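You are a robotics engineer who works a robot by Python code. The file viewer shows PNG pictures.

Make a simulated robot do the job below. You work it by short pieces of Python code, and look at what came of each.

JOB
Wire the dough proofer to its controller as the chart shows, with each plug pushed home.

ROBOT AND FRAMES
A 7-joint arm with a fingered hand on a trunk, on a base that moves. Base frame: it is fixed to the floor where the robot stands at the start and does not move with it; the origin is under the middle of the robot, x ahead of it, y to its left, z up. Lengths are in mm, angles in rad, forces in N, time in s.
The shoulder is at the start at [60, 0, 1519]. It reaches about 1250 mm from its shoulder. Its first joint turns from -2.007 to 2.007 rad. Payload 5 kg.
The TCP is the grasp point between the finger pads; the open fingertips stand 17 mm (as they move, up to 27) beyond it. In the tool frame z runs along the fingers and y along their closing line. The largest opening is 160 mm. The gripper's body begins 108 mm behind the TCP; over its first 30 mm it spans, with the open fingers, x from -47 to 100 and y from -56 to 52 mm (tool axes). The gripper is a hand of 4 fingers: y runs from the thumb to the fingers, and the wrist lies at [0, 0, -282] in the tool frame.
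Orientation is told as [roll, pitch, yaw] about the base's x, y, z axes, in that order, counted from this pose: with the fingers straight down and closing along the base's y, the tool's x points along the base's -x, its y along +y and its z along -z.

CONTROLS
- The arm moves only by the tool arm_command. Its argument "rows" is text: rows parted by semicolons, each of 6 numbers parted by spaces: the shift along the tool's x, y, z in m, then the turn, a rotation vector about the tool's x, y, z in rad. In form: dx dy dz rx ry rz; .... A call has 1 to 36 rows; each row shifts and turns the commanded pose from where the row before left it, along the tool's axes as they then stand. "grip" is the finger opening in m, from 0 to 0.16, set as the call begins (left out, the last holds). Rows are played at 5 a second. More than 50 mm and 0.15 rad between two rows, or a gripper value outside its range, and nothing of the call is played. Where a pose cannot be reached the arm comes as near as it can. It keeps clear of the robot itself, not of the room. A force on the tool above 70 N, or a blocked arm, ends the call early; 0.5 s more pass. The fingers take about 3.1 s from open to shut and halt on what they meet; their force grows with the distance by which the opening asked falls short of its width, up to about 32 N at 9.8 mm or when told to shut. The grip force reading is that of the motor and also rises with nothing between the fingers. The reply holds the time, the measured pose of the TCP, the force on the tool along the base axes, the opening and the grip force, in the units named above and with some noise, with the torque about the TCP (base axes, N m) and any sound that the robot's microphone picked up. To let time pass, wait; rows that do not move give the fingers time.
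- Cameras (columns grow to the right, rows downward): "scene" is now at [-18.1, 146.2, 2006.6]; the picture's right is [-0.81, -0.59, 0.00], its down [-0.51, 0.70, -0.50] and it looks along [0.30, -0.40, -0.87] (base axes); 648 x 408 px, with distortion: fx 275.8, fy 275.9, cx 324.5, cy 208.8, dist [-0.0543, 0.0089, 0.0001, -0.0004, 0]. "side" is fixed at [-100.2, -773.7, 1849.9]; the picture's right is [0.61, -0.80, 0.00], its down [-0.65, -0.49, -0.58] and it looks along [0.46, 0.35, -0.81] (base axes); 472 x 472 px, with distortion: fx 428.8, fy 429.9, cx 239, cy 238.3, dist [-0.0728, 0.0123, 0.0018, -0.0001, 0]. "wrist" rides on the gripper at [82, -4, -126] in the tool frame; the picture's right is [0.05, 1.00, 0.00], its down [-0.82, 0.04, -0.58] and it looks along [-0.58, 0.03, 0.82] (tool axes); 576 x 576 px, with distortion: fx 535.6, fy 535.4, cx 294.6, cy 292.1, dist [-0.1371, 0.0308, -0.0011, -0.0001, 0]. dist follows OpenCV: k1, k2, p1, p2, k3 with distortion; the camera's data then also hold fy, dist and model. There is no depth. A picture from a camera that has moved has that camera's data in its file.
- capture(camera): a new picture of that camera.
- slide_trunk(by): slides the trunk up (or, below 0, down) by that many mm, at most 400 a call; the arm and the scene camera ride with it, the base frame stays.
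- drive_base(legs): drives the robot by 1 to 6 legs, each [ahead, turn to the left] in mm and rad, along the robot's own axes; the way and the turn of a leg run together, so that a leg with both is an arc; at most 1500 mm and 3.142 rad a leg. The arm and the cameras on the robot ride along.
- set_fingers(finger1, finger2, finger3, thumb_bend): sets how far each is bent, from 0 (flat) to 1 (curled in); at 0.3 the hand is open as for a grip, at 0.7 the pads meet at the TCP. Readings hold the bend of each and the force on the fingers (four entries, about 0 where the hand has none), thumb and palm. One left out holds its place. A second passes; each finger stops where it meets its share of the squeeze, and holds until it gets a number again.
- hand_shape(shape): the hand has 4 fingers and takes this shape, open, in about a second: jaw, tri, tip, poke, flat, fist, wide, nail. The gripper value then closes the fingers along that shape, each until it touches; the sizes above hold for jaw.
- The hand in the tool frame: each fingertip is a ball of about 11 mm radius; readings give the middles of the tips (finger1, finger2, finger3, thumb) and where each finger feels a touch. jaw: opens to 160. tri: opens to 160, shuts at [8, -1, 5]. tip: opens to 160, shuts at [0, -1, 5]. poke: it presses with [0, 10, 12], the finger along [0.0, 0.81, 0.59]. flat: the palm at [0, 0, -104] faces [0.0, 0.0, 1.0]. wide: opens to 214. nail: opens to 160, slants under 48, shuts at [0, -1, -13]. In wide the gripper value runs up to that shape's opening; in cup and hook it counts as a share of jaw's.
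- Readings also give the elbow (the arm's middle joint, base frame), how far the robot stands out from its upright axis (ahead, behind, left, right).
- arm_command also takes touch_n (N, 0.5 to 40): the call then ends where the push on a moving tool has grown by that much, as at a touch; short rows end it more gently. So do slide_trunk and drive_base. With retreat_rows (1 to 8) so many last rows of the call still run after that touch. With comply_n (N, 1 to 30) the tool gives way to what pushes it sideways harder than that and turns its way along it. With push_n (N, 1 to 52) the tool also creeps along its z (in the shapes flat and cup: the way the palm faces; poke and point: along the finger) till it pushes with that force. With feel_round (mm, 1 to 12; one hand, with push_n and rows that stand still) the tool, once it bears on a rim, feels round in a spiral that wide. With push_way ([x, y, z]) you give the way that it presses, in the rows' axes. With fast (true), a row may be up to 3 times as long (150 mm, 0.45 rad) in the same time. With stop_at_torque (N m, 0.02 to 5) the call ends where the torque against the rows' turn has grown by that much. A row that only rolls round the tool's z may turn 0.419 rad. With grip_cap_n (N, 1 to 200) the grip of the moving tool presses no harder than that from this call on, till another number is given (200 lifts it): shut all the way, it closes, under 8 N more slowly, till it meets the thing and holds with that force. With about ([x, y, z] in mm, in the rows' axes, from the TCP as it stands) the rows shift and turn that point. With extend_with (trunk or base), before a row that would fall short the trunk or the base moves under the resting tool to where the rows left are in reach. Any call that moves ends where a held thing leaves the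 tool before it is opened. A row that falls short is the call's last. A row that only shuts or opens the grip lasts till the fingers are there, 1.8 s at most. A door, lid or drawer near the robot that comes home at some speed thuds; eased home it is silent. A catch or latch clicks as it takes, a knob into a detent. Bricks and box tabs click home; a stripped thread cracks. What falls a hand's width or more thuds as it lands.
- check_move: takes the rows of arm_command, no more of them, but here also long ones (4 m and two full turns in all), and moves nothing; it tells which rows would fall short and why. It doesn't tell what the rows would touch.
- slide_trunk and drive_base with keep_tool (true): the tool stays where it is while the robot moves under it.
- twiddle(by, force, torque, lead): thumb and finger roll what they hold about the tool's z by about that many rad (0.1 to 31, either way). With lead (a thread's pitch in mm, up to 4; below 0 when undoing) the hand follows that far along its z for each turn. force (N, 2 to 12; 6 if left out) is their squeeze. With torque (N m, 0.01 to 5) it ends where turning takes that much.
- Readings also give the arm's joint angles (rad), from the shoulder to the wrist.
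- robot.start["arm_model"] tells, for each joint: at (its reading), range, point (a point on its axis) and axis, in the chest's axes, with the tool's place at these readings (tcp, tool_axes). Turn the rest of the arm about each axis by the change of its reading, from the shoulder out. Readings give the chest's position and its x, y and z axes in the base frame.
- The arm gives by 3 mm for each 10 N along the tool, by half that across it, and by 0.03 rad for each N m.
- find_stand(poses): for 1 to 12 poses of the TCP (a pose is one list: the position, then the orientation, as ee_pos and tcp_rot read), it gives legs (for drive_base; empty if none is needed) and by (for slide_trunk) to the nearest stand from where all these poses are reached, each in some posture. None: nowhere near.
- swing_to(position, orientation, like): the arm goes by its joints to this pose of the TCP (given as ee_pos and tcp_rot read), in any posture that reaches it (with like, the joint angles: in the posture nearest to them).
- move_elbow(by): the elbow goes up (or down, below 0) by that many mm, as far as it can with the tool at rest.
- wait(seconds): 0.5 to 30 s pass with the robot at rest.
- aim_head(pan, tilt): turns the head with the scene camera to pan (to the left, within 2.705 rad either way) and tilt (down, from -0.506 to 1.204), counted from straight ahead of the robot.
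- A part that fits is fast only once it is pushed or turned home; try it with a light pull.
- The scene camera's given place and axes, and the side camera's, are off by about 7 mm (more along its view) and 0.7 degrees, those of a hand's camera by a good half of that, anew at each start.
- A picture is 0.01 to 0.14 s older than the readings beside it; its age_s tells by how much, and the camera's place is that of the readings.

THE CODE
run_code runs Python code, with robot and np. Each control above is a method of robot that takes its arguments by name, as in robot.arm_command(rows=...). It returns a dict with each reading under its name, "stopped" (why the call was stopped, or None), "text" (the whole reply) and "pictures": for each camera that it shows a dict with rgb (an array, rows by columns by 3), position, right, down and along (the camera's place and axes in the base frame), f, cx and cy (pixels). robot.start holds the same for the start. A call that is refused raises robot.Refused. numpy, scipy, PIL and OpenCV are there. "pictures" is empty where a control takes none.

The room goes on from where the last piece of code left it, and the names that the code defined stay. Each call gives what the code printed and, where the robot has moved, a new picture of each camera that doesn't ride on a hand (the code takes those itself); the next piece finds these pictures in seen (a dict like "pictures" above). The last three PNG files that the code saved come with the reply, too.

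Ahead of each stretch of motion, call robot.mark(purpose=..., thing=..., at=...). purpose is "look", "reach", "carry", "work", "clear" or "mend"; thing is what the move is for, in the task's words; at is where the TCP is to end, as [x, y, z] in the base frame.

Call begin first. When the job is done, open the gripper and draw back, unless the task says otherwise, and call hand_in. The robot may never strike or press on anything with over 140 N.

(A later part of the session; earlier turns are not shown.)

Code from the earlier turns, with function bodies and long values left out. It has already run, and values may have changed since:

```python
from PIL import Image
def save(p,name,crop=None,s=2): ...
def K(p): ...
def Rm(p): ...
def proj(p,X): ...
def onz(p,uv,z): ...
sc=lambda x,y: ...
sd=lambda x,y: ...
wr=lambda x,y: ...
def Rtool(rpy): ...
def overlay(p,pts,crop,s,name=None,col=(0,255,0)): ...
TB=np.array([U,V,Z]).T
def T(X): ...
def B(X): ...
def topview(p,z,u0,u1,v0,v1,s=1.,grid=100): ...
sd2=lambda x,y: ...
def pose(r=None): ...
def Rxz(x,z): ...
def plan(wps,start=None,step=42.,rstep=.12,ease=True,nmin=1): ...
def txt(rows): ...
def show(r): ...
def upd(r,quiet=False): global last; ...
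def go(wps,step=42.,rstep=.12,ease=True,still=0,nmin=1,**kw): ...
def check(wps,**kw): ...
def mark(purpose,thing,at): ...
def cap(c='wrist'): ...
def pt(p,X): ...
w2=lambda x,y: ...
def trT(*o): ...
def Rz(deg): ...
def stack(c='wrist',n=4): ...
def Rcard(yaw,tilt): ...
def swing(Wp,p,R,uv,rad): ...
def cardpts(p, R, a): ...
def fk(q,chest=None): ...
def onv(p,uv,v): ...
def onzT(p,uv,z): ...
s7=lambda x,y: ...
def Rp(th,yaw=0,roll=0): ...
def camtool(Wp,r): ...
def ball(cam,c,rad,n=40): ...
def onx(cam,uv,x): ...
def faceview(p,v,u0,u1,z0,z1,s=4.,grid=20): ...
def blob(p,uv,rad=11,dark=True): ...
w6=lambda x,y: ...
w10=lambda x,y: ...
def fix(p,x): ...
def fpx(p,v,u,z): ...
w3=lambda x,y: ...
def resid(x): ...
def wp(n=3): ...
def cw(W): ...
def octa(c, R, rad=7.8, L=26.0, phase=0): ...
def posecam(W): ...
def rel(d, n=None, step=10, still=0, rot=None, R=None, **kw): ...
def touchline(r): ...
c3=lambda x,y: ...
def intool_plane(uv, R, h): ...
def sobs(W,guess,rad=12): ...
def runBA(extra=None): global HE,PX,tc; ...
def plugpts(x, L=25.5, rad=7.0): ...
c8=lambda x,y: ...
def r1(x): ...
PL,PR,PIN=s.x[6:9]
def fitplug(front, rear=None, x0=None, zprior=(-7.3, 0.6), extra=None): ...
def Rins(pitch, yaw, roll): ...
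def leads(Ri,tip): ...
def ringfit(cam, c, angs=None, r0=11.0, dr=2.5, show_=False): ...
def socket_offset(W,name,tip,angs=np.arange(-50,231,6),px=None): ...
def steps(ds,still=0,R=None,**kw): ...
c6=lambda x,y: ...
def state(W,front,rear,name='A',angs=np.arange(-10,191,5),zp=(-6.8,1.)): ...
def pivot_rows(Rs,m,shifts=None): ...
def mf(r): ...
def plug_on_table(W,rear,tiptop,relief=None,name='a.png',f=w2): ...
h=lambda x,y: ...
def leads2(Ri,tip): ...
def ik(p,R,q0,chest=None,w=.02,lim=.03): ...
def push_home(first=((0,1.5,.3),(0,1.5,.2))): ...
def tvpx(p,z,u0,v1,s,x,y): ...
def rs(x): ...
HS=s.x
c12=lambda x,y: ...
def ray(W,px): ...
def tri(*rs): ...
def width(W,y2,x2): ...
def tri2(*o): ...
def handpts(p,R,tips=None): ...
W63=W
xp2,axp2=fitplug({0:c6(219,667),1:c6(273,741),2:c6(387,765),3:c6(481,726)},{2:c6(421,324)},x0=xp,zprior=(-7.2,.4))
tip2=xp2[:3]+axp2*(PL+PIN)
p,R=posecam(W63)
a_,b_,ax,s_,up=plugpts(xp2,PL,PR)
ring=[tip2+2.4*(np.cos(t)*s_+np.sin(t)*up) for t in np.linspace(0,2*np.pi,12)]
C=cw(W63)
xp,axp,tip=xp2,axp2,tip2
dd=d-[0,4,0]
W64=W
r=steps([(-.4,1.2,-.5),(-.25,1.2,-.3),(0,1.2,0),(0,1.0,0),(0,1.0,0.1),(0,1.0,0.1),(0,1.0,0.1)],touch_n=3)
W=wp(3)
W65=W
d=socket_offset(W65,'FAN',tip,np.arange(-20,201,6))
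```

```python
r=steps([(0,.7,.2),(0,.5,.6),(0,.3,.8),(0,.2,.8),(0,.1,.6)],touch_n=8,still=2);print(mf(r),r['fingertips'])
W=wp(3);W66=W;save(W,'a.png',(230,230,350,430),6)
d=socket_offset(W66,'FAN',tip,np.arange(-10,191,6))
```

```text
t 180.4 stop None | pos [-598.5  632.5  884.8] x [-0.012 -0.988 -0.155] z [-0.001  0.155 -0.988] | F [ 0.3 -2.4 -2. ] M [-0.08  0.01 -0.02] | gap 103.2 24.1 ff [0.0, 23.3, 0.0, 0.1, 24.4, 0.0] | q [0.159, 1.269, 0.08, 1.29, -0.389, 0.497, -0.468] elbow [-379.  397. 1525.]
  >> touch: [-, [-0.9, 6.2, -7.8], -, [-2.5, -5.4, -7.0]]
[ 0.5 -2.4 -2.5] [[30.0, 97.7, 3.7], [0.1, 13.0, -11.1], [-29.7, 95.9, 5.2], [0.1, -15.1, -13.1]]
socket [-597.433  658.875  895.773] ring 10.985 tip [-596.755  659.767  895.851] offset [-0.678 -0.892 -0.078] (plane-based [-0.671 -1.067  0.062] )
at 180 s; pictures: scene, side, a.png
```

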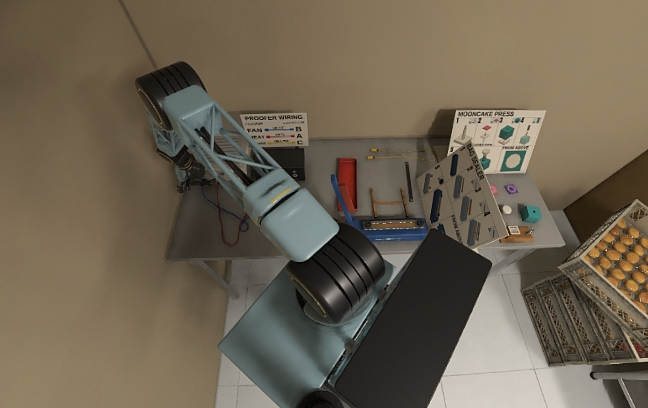

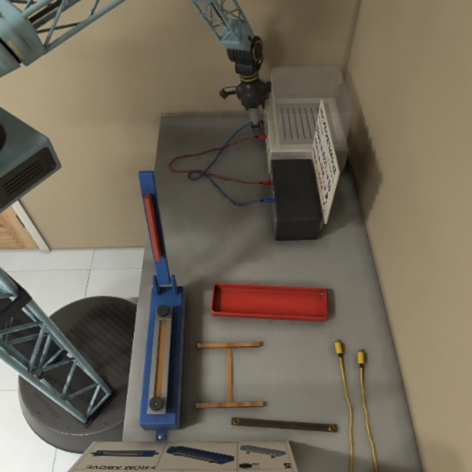

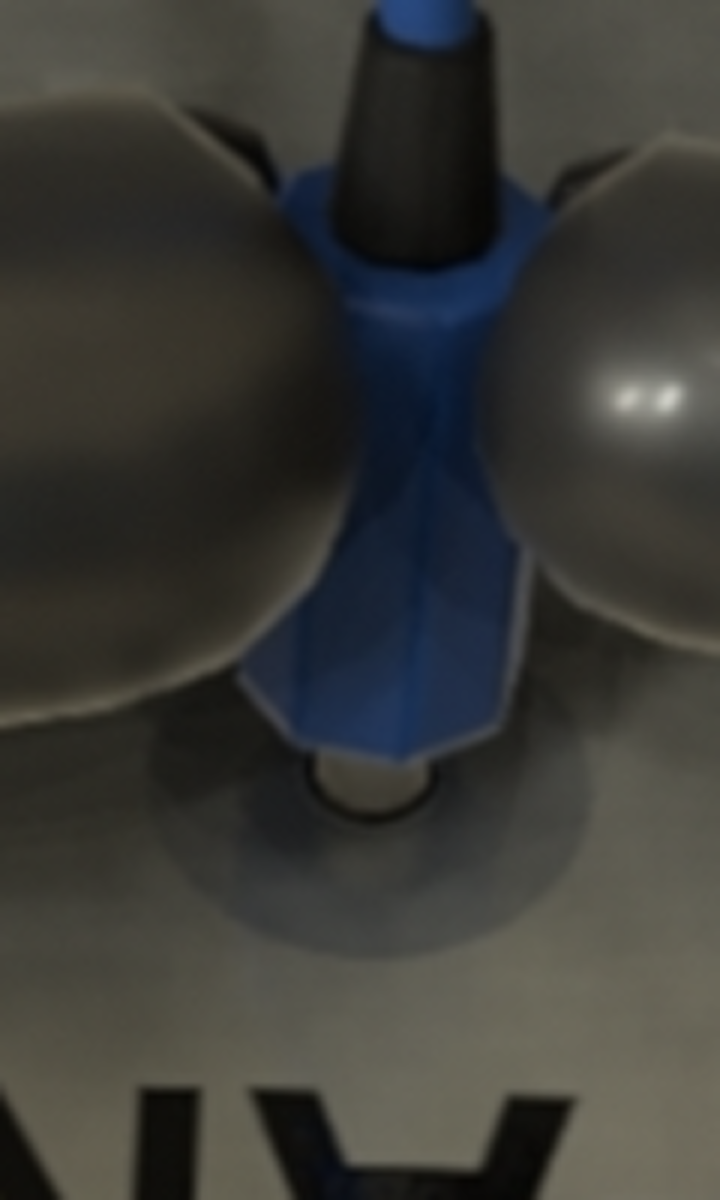

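```python
r=steps([(0,.3,1),(0,.2,1),(0,.2,.8),(0,.1,.6)],touch_n=6,still=2);print(mf(r),r['fingertips'])
W=wp(3);W67=W;save(W,'a.png',(230,230,350,430),6)
d=socket_offset(W67,'FAN',tip,np.arange(-10,191,6))
```

```text
t 181.8 stop None | pos [-598.3  632.5  887.6] x [-0.011 -0.988 -0.152] z [-0.     0.152 -0.988] | F [-0.3 -4.  -5.5] M [-0.12  0.01 -0.02] | gap 103.2 24.7 ff [0.1, 23.4, 0.0, 0.1, 25.4, 0.1] | q [0.162, 1.267, 0.084, 1.29, -0.387, 0.503, -0.473] elbow [-379.  400. 1523.]
  >> touch: [-, [-2.0, 6.3, -6.1], -, [-2.9, -6.6, -5.6]]
[ 0.3 -3.9 -5.1] [[30.0, 97.7, 3.7], [0.1, 13.0, -11.1], [-29.7, 95.9, 5.2], [0.1, -15.1, -13.1]]
socket [-596.178  658.461  894.449] ring 11.021 tip [-595.1    658.967  896.735] offset [-1.077 -0.506 -2.285] (plane-based [-1.087 -0.267 -2.481] )
at 182 s; pictures: scene, side, a.png
```

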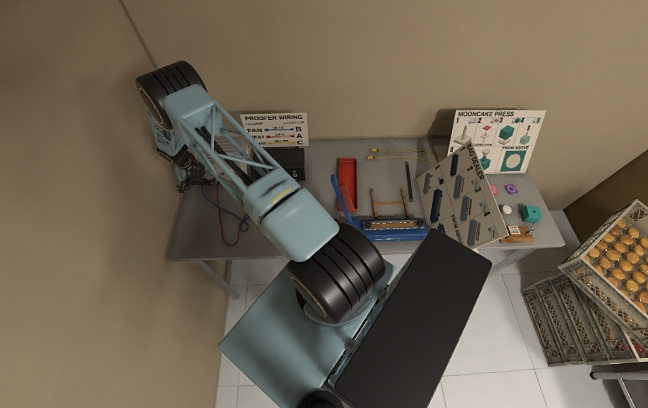

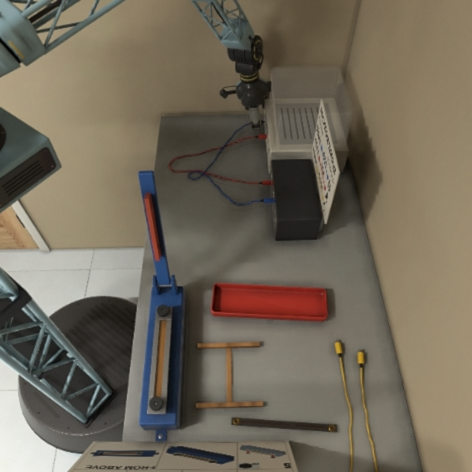

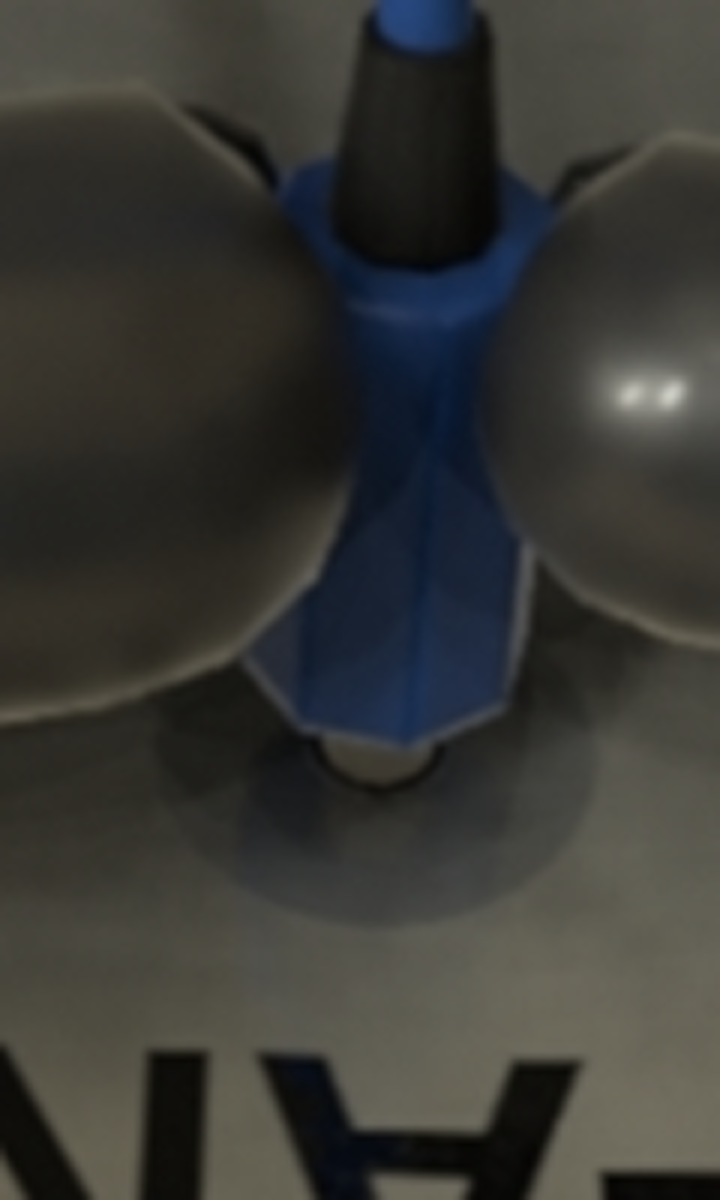

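```python
xp3,axp3=fitplug({0:c6(244,660),1:c6(303,727),2:c6(411,747),3:c6(505,707)},{2:c6(444,322)},x0=xp,zprior=(-7.2,.4))
tip3=xp3[:3]+axp3*(PL+PIN);p,R=posecam(W67);print(np.degrees(R@axp3))
d=socket_offset(W67,'FAN',tip3,np.arange(-10,191,6))
```

```text
rear [ 6.368  0.158 -7.423] pitch/yaw/roll [  4.244   0.63  -10.348] tip [-27.791   0.534  -4.888] cost 3.3 sd [0.343 0.183 0.435 0.01  0.007 0.017]
[-0.084 57.126  4.372]
socket [-596.178  658.461  894.449] ring 11.021 tip [-596.273  658.716  895.567] offset [ 0.095 -0.256 -1.117] (plane-based [ 0.086 -0.016 -1.313] )
at 182 s; pictures: none, as the robot has not moved
```

```python
r=steps([(0,1.5,.3),(0,1.5,.1)]+[(0,1.5,0)]*7,touch_n=15,still=2);print('mean',mf(r),r['fingertips']);print(r['text'][-400:])
W=wp(2);W68=W;save(W,'a.png',(230,230,350,430),6)
```

```text
t 184.2 stop None | pos [-596.9  639.7  888.9] x [-0.011 -0.988 -0.152] z [ 0.001  0.152 -0.988] | F [  2.3 -14.1  -2.4] M [ 0.    0.05 -0.03] | gap 103.2 22.6 ff [0.0, 21.8, 0.1, 0.0, 23.6, 0.0] | q [0.171, 1.272, 0.089, 1.271, -0.387, 0.52, -0.487] elbow [-377.  401. 1523.]
  >> touch: [-, [-1.9, 5.6, -5.4], -, [-3.4, -5.1, -5.1]]
  >> heard: snap
mean [  2.1 -14.8  -1.9] [[30.0, 97.7, 3.7], [0.1, 13.0, -11.1], [-29.7, 95.9, 5.2], [0.1, -15.1, -13.1]]
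.387, 0.52, -0.487]
elbow: [544.6, -77.2, 1523.1]
joints allow a turn about the tool's z of: [4.363, -2.967]
trunk travel left (down, up): [-772.0, 218.0]
robot x, y, heading: [1.2, 1.9, -0.003]
stands out: [977.0, 310.0, 350.0, 350.0]
chest position: [-0.1, 0.6, 1418.0]
chest axes: [[1.0, 0.0003, 0.0003], [-0.0003, 1.0, -0.0006], [-0.0003, 0.0006, 1.0]]
head pan, tilt: [-0.941, 1.045]
heard: snap
at 184 s; pictures: scene, side, a.png
```

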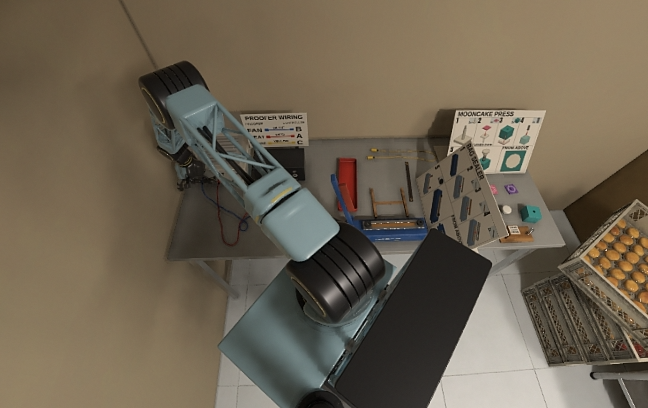

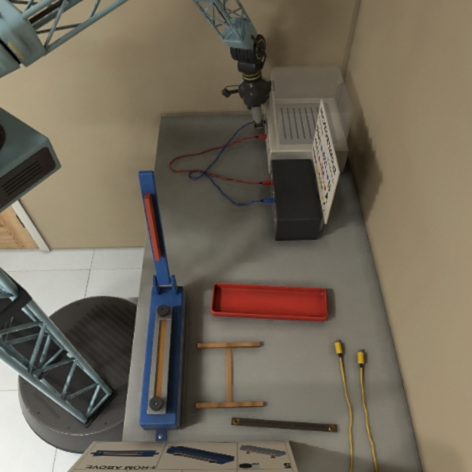

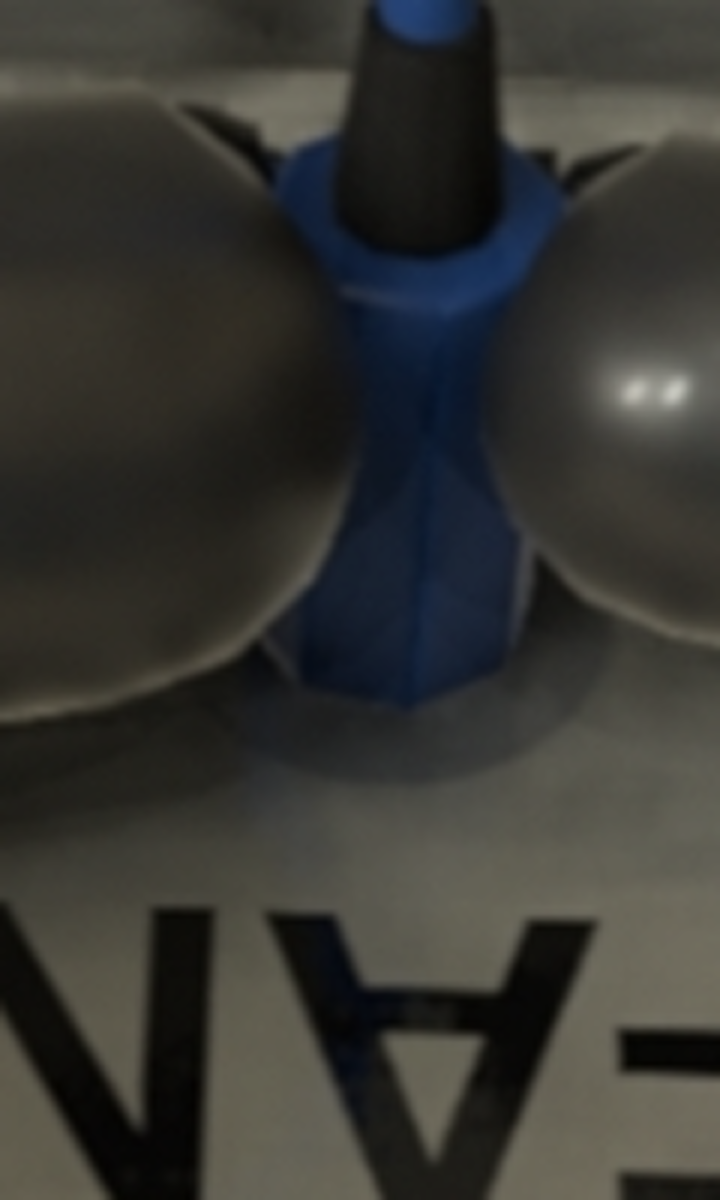

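```python
back=.58*14.8+1.8
r=steps([(0,-back/5,-.1)]*5,still=3);print('pull mean',mf(r))
W=wp(2);W69=W;save(W,'a.png',(230,230,350,430),6)
```

```text
t 186.1 stop None | pos [-596.7  639.4  889. ] x [-0.011 -0.988 -0.156] z [-0.001  0.156 -0.988] | F [-0.9  5.  -2.1] M [-0.11  0.02  0.05] | gap 103.1 22.4 ff [0.0, 22.1, 0.0, 0.0, 22.0, 0.1] | q [0.168, 1.267, 0.084, 1.279, -0.387, 0.51, -0.48] elbow [-375.  400. 1526.]
  >> touch: [-, [-1.8, 6.1, -5.1], -, [-3.6, -5.8, -5.3]]
pull mean [ 0.   4.2 -2.3]
at 186 s; pictures: scene, side, a.png
```

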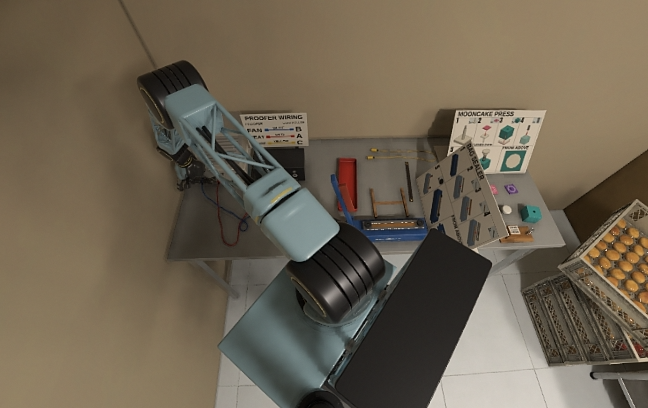

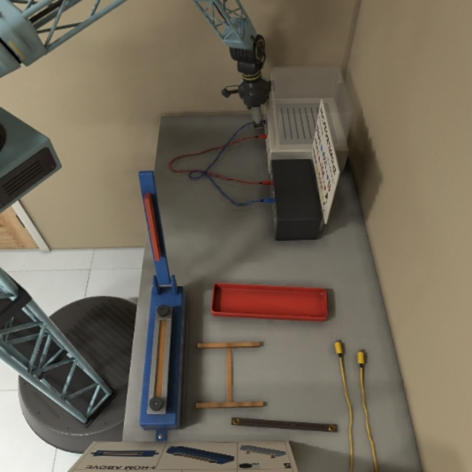

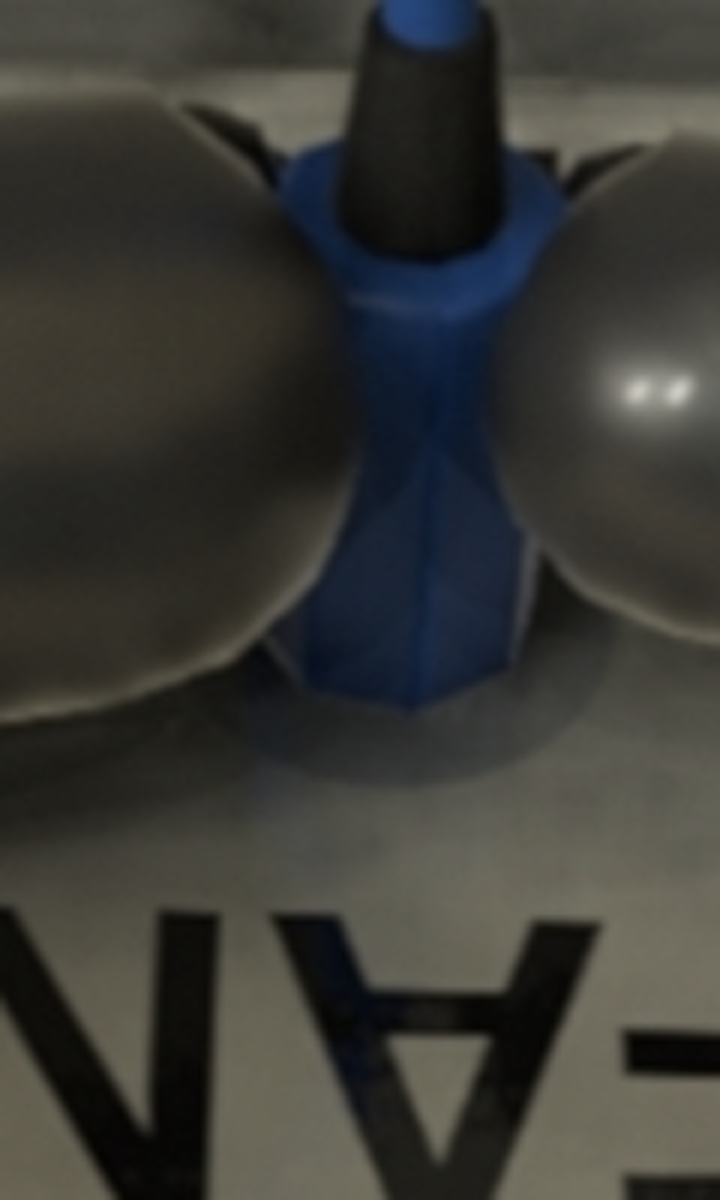

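```python
D=fix(stack('side',6),HS);Image.fromarray(topview(D,857,0,480,640,930,2.5,50)).save('a.png')
p,R=pose()
base=[(p+[45,-40,60],R),((-330,560,1020),Rp(10,15,0)),((-50,620,1030),Rp(10,48,0))]
for y in(76,82,88):
    print(y);check(base+[((150,760,960),Rp(10,y-6,0)),((198,789,882),Rp(10,y,0)),((197,789,850),Rp(10,y,0))])
for q3 in(.6,.9,1.2):
    q,e,er,pts=ik(np.array([197,789,850.]),Rp(10,88,0),np.array([1.6+(q3-.6)*.5,1.5,q3,1.1,-.6-(q3-.6),.9,-2.8]),w=.002);print(q.round(2),round(e,1),round(er,3),pts[3:6].round(0).tolist())
```

```text
76
26 every row is in reach
fingertips at the last pose, as now bent (base frame): [[271.0, -659.0, 845.0], [331.0, -725.0, 864.0], [326.0, -637.0, 853.0], [342.0, -750.0, 867.0]]
82
26 every row is in reach
fingertips at the last pose, as now bent (base frame): [[263.0, -666.0, 845.0], [330.0, -725.0, 864.0], [316.0, -638.0, 853.0], [344.0, -750.0, 867.0]]
88
26 every row is in reach
fingertips at the last pose, as now bent (base frame): [[256.0, -674.0, 845.0], [329.0, -726.0, 864.0], [306.0, -641.0, 853.0], [345.0, -749.0, 867.0]]
[ 1.74  1.63  0.98  1.14 -1.15  0.97 -2.97] 0.0 0.0 [[301.0, 394.0, 1364.0], [311.0, 530.0, 1294.0], [246.0, 787.0, 1127.0]]
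[ 1.74  1.63  0.98  1.14 -1.15  0.97 -2.97] 0.0 0.0 [[301.0, 394.0, 1364.0], [311.0, 530.0, 1294.0], [246.0, 787.0, 1127.0]]
[ 1.77  1.67  1.06  1.14 -1.24  1.02 -2.95] 0.0 0.0 [[308.0, 384.0, 1346.0], [316.0, 522.0, 1280.0], [246.0, 787.0, 1127.0]]
at 186 s; pictures: scene, side, a.png
```

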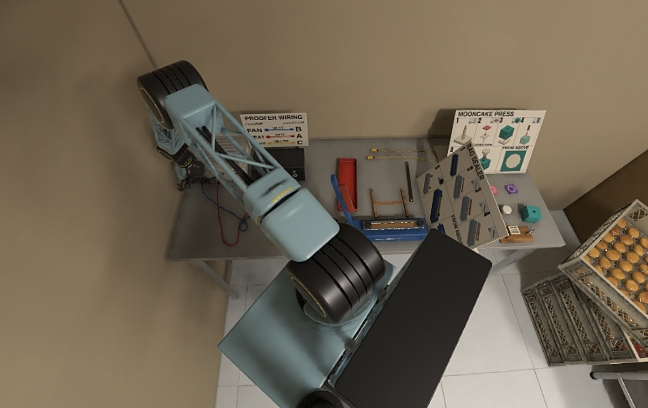

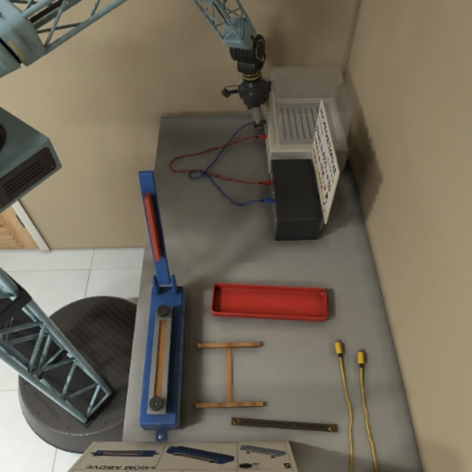

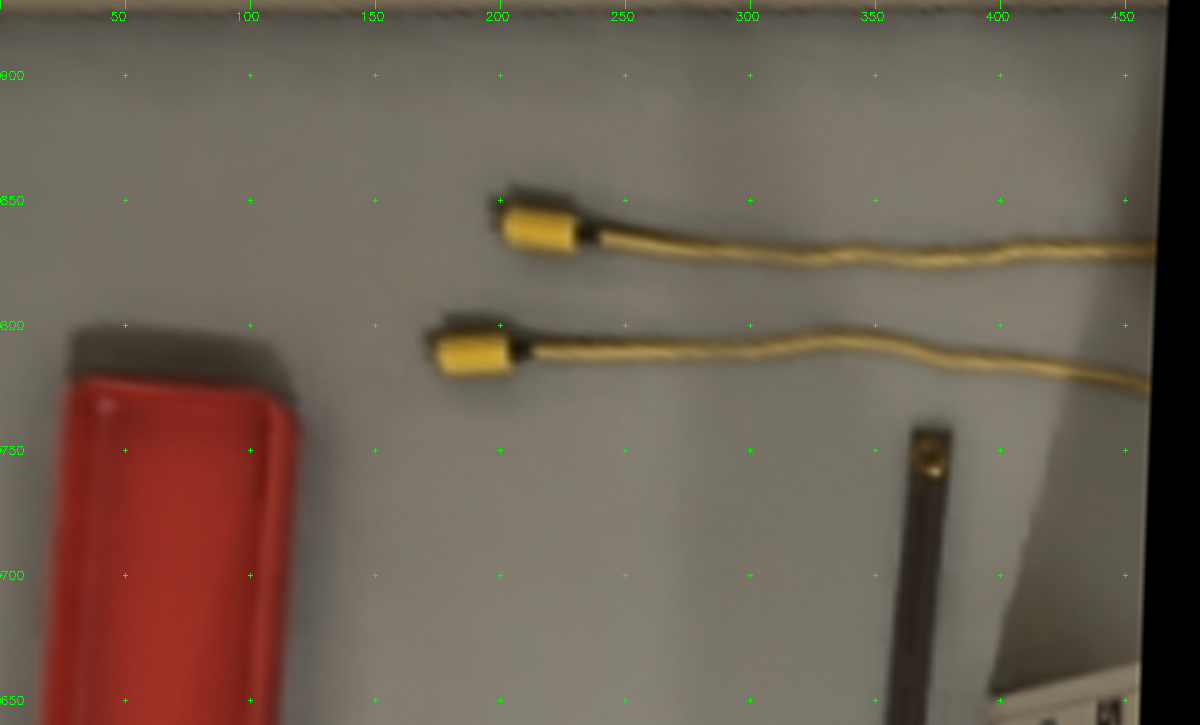

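```python
p,R=pose()
mark('clear','blue plug in socket FAN',p+[50,-40,55])
r=steps([(0,1.2,0),(0,.3,-.3),(0,-.3,1),(1,-3,9),(5,-7,12),(16,-12,12),(28,-14,16)],grip=0.022);print(r['fingertips'])
W=wp(2);W70=W;save(W,'a.png',None,2)
```

```text
t 188.0 stop None | pos [-547.4  602.3  940.5] x [-0.009 -0.987 -0.16 ] z [-0.005  0.16  -0.987] | F [ 1.3 -0.3 -0.4] M [ 0.03  0.05 -0.02] | gap 22.4 0.0 ff [0.1, 0.0, 0.0, 0.1, 0.1, 0.0] | q [0.164, 1.101, 0.049, 1.55, -0.398, 0.396, -0.449] elbow [-359.  382. 1606.]
[[29.8, 124.4, -14.0], [-1.0, 22.7, -11.4], [-29.9, 124.9, -15.0], [-0.2, -23.5, -14.8]]
at 188 s; pictures: scene, side, a.png
```

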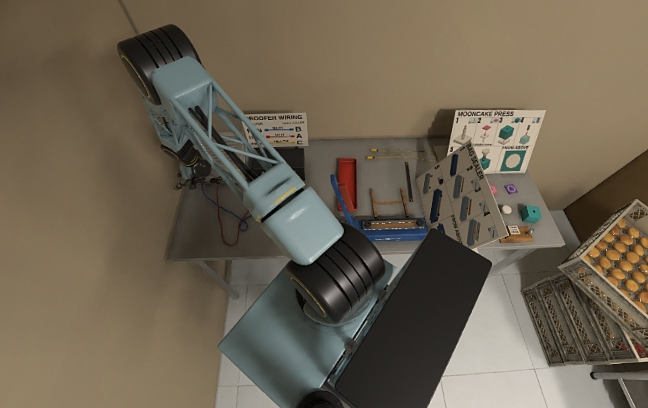

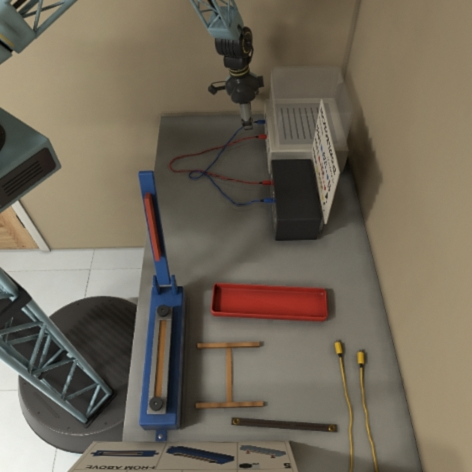

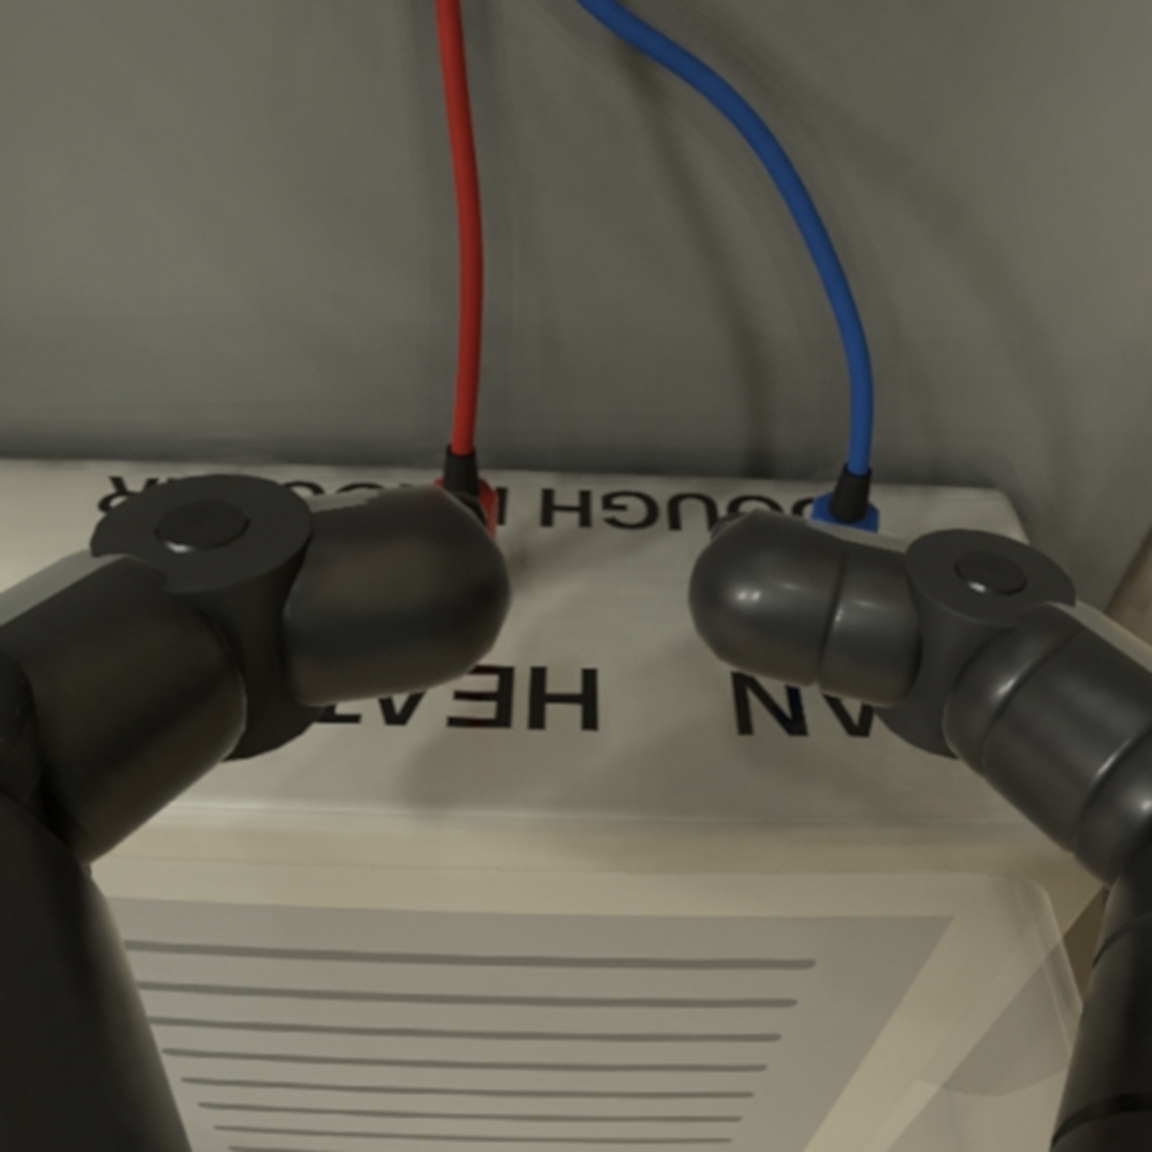

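```python
mark('reach','first yellow plug',(197,778,850))
wps=[((-430,580,990),Rp(10,5,0)),((-230,585,1010),Rp(10,24,0)),((-20,650,1000),Rp(10,52,0)),((150,760,945),Rp(10,78,0)),((198,789,882),Rp(10,84,0))]
r=go(wps,step=42,still=1)
W=wp(3);W71=W;save(W,'a.png',None,2);print(r['fingertips'])
```

```text
t 193.3 stop None | pos [197.6 783.6 883.9] x [ 0.98  -0.107 -0.166] z [-0.166  0.012 -0.986] | F [-0.7  0.9 -0.4] M [-0.03  0.03  0.  ] | gap 21.5 0.2 ff [0.1, 0.0, 0.0, 0.0, 0.1, 0.0] | q [1.67, 1.454, 0.742, 1.216, -0.855, 0.831, -2.972] elbow [ 282.  417. 1446.]
[[29.8, 122.4, -12.6], [-0.4, 21.5, -10.7], [-29.9, 124.9, -15.0], [-0.2, -23.5, -14.8]]
at 193 s; pictures: scene, side, a.png
```

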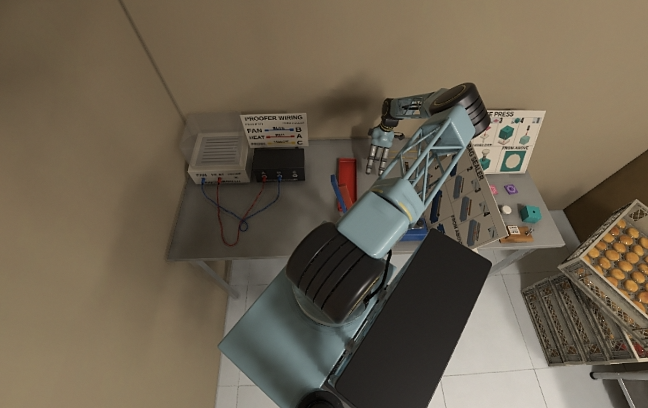

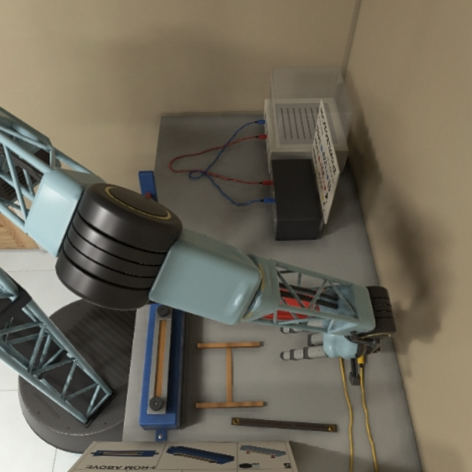

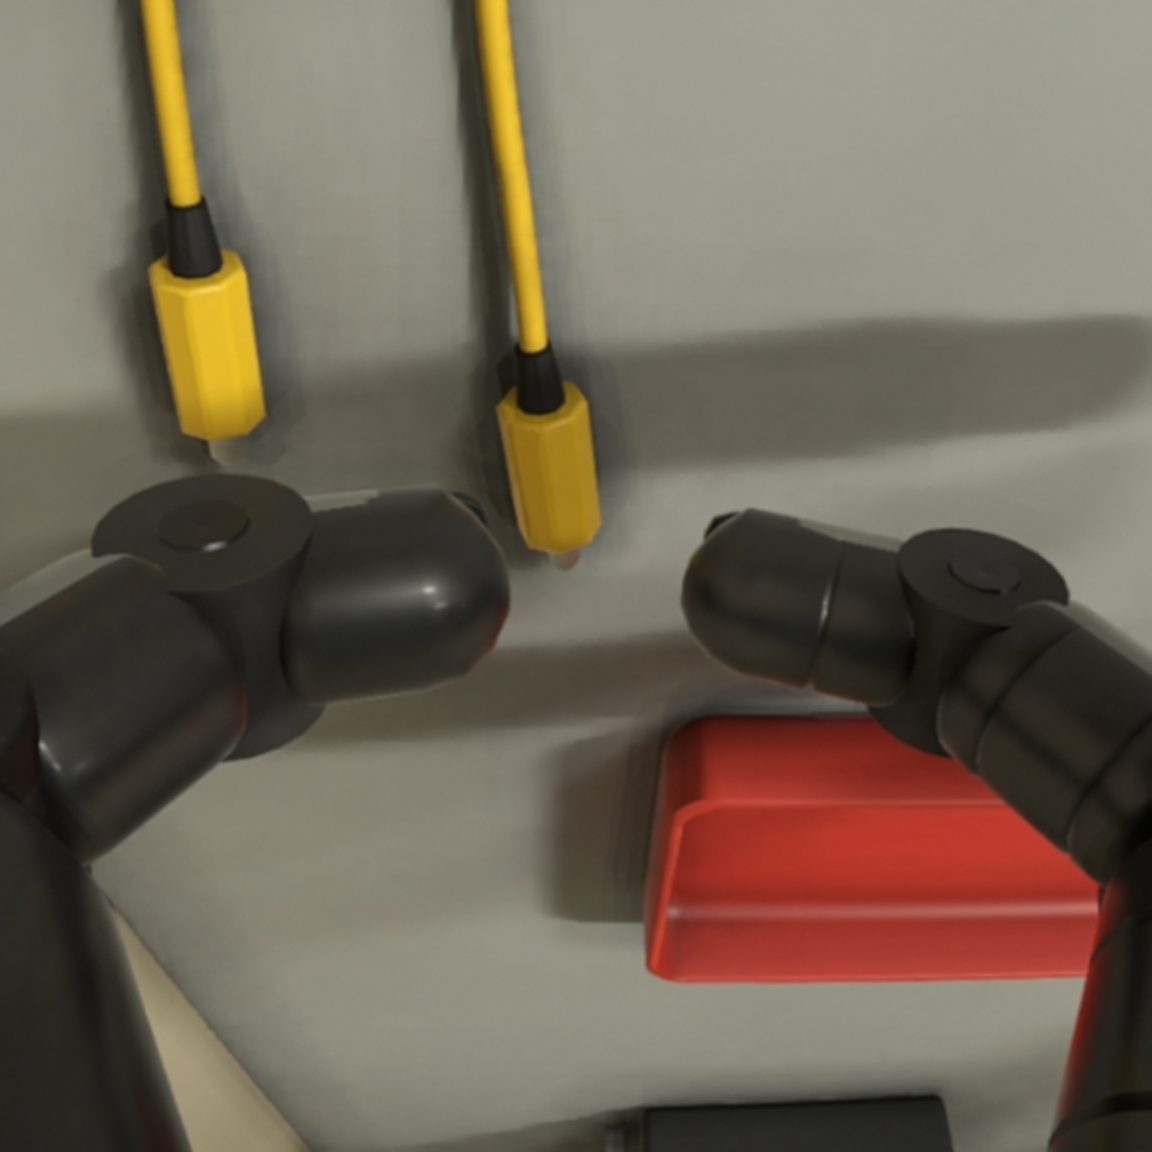

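```python
a2,hd2=plug_on_table(W71,(199,268),(228,463),(186,203),name='b.png')
a,hd=plug_on_table(W71,(543,402),(566,569),(534,346))
p,R=posecam(W71);C=cw(W71);o=T(C['position'])
def onx(px,x):
    o_,d_=ray(C,w2(*px));o_=R.T@(T(o_)-p);d_=R.T@(TB.T@d_);return (o_+d_*(x-o_[0])/d_[0]).round(1)
for x in(10,12,14):print(x,onx((203,530),x),onx((92,545),x),onx((314,520),x),onx((215,474),x),onx((190,592),x))
print(p)
```

```text
rear [229.602 836.672 857.   ] tip [196.494 841.131 859.4  ] len 33.5 heading 82.7
rear [203.504 789.906 857.   ] tip [170.006 788.564 859.4  ] len 33.6 heading 92.4
10 [ 10.  -47.9 -16.1] [ 10.  -60.3 -20.4] [ 10.  -35.  -12.9] [ 10.  -50.3  -2.7] [ 10.  -45.7 -28.8]
12 [ 12.  -46.7 -19.2] [ 12.  -58.8 -23.3] [ 12.  -34.1 -16. ] [ 12.  -49.1  -6.1] [ 12.  -44.6 -31.5]
14 [ 14.  -45.5 -22.2] [ 14.  -57.2 -26.2] [ 14.  -33.3 -19.1] [ 14.  -47.8  -9.5] [ 14.  -43.5 -34.2]
[198.434 782.629 883.705]
at 193 s; pictures: b.png, a.png
```

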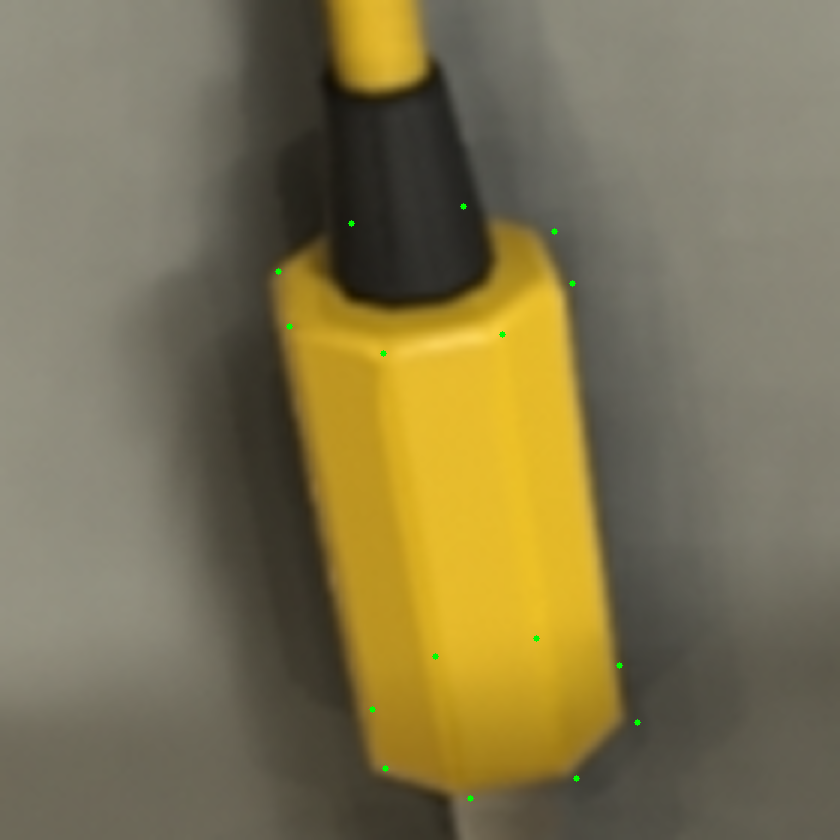

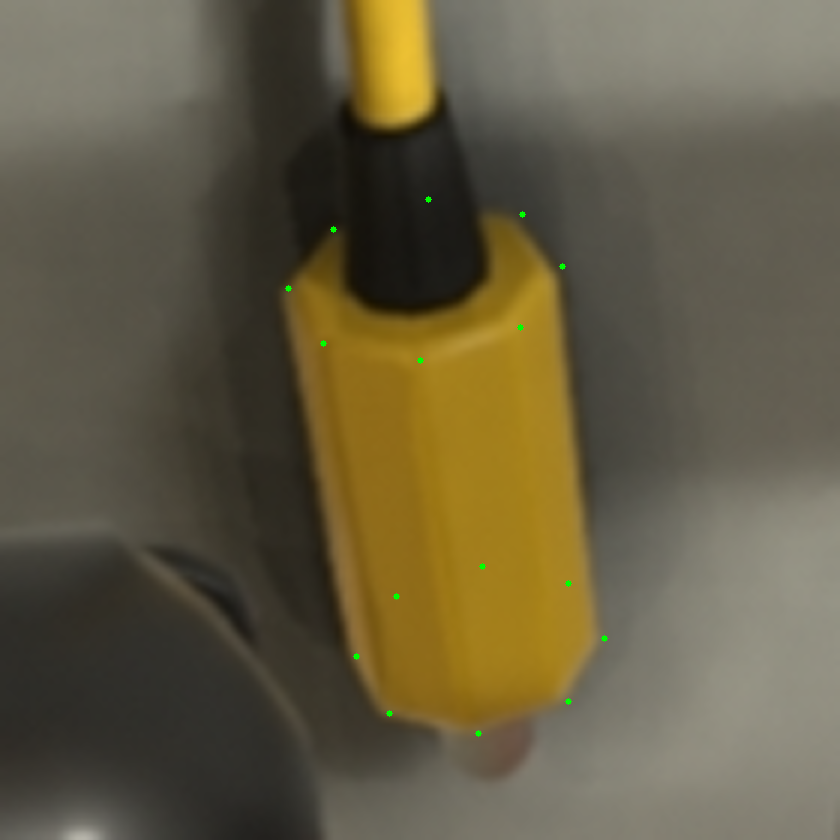

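```python
r=steps([(0,0,-5),(0,0,-6),(0,0,-5),(0,0,-2)],still=1)
W=wp(2);W72=W;save(W,'a.png',None,2);print(posecam(W)[0]);print(r['text'])
```

```text
t 194.4 stop None | pos [197.  784.9 865.6] x [ 0.98  -0.107 -0.168] z [-0.168  0.012 -0.986] | F [-0.5 -0.5 -0.1] M [0.   0.02 0.02] | gap 21.5 0.1 ff [0.0, 0.1, 0.0, 0.0, 0.0, 0.0] | q [1.66, 1.484, 0.735, 1.187, -0.857, 0.826, -2.985] elbow [ 280.  420. 1433.]
[198.541 784.188 866.314]
time: 194.4
ee_pos: [337.0, -735.8, 865.6]
tcp_rot: [0.006, -0.169, 0.567]
ft_force: [0.1, 0.7, -0.1]
ft_torque: [0.01, -0.02, 0.02]
finger_gap: 21.5
finger_force: 0.1
shape: nail
bend: [0.02, 0.7, 0.01, 0.55]
finger forces: [0.0, 0.1, 0.0, 0.0, 0.0, 0.0]
fingertips: [[29.8, 122.4, -12.6], [-0.4, 21.5, -10.7], [-29.9, 124.9, -15.0], [-0.2, -23.5, -14.8]]
joint angles: [1.66, 1.484, 0.735, 1.187, -0.857, 0.826, -2.985]
elbow: [44.1, -502.2, 1432.7]
joints allow a turn about the tool's z of: [6.283, 0.0]
trunk travel left (down, up): [-772.0, 218.0]
robot x, y, heading: [1.3, 1.9, -0.003]
stands out: [391.0, 310.0, 350.0, 832.0]
chest position: [-0.0, -1.1, 1417.2]
chest axes: [[1.0, 0.0, 0.0], [0.0, 1.0, 0.0004], [0.0, -0.0004, 1.0]]
head pan, tilt: [-0.941, 1.045]
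at 194 s; pictures: scene, side, a.png
```

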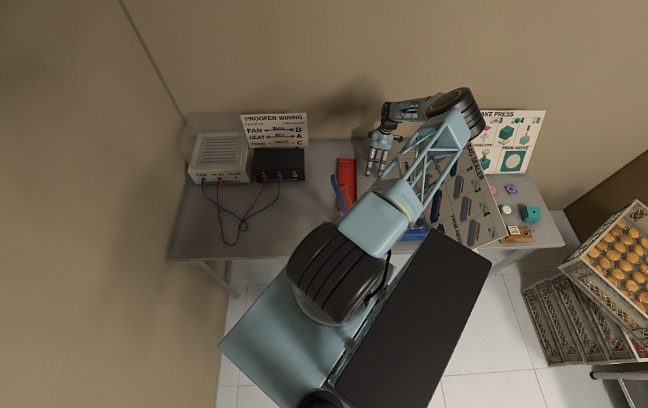

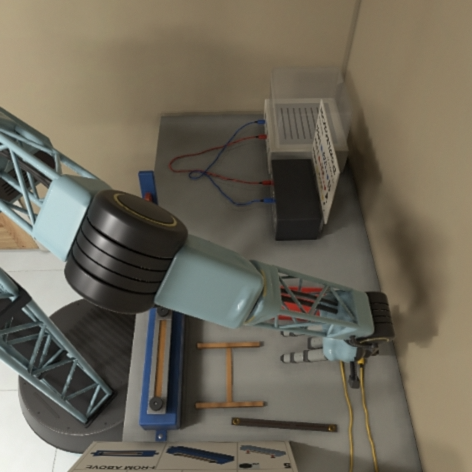

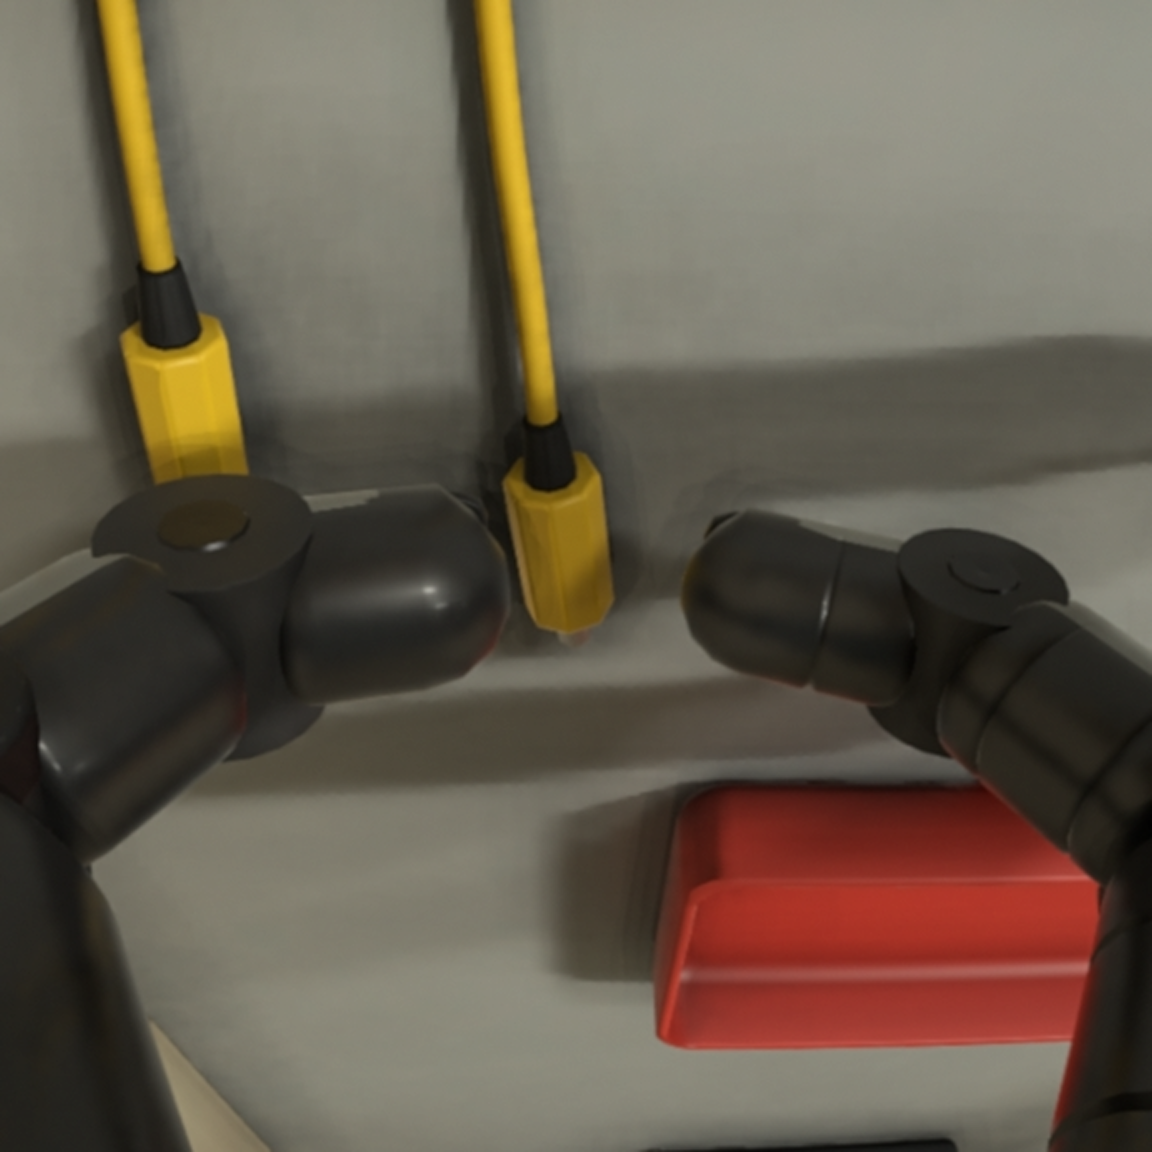

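```python
r=steps([(-.3,2,-3.5),(0,.3,-3),(0,-3.5,-2),(0,-4.5,-2),(0,-4.5,-2)],touch_n=4,still=1)
W=wp(2);W73=W;save(W,'a.png',None,2);print(posecam(W)[0])
```

```text
t 195.8 stop None | pos [198.7 774.1 854.4] x [ 0.98  -0.107 -0.166] z [-0.166  0.014 -0.986] | F [0.  0.2 0. ] M [ 0.01  0.02 -0.01] | gap 21.5 0.1 ff [0.0, 0.1, 0.0, 0.0, 0.2, 0.0] | q [1.669, 1.489, 0.719, 1.211, -0.866, 0.798, -2.976] elbow [ 281.  417. 1428.]
[198.576 774.552 853.625]
at 196 s; pictures: scene, side, a.png
```

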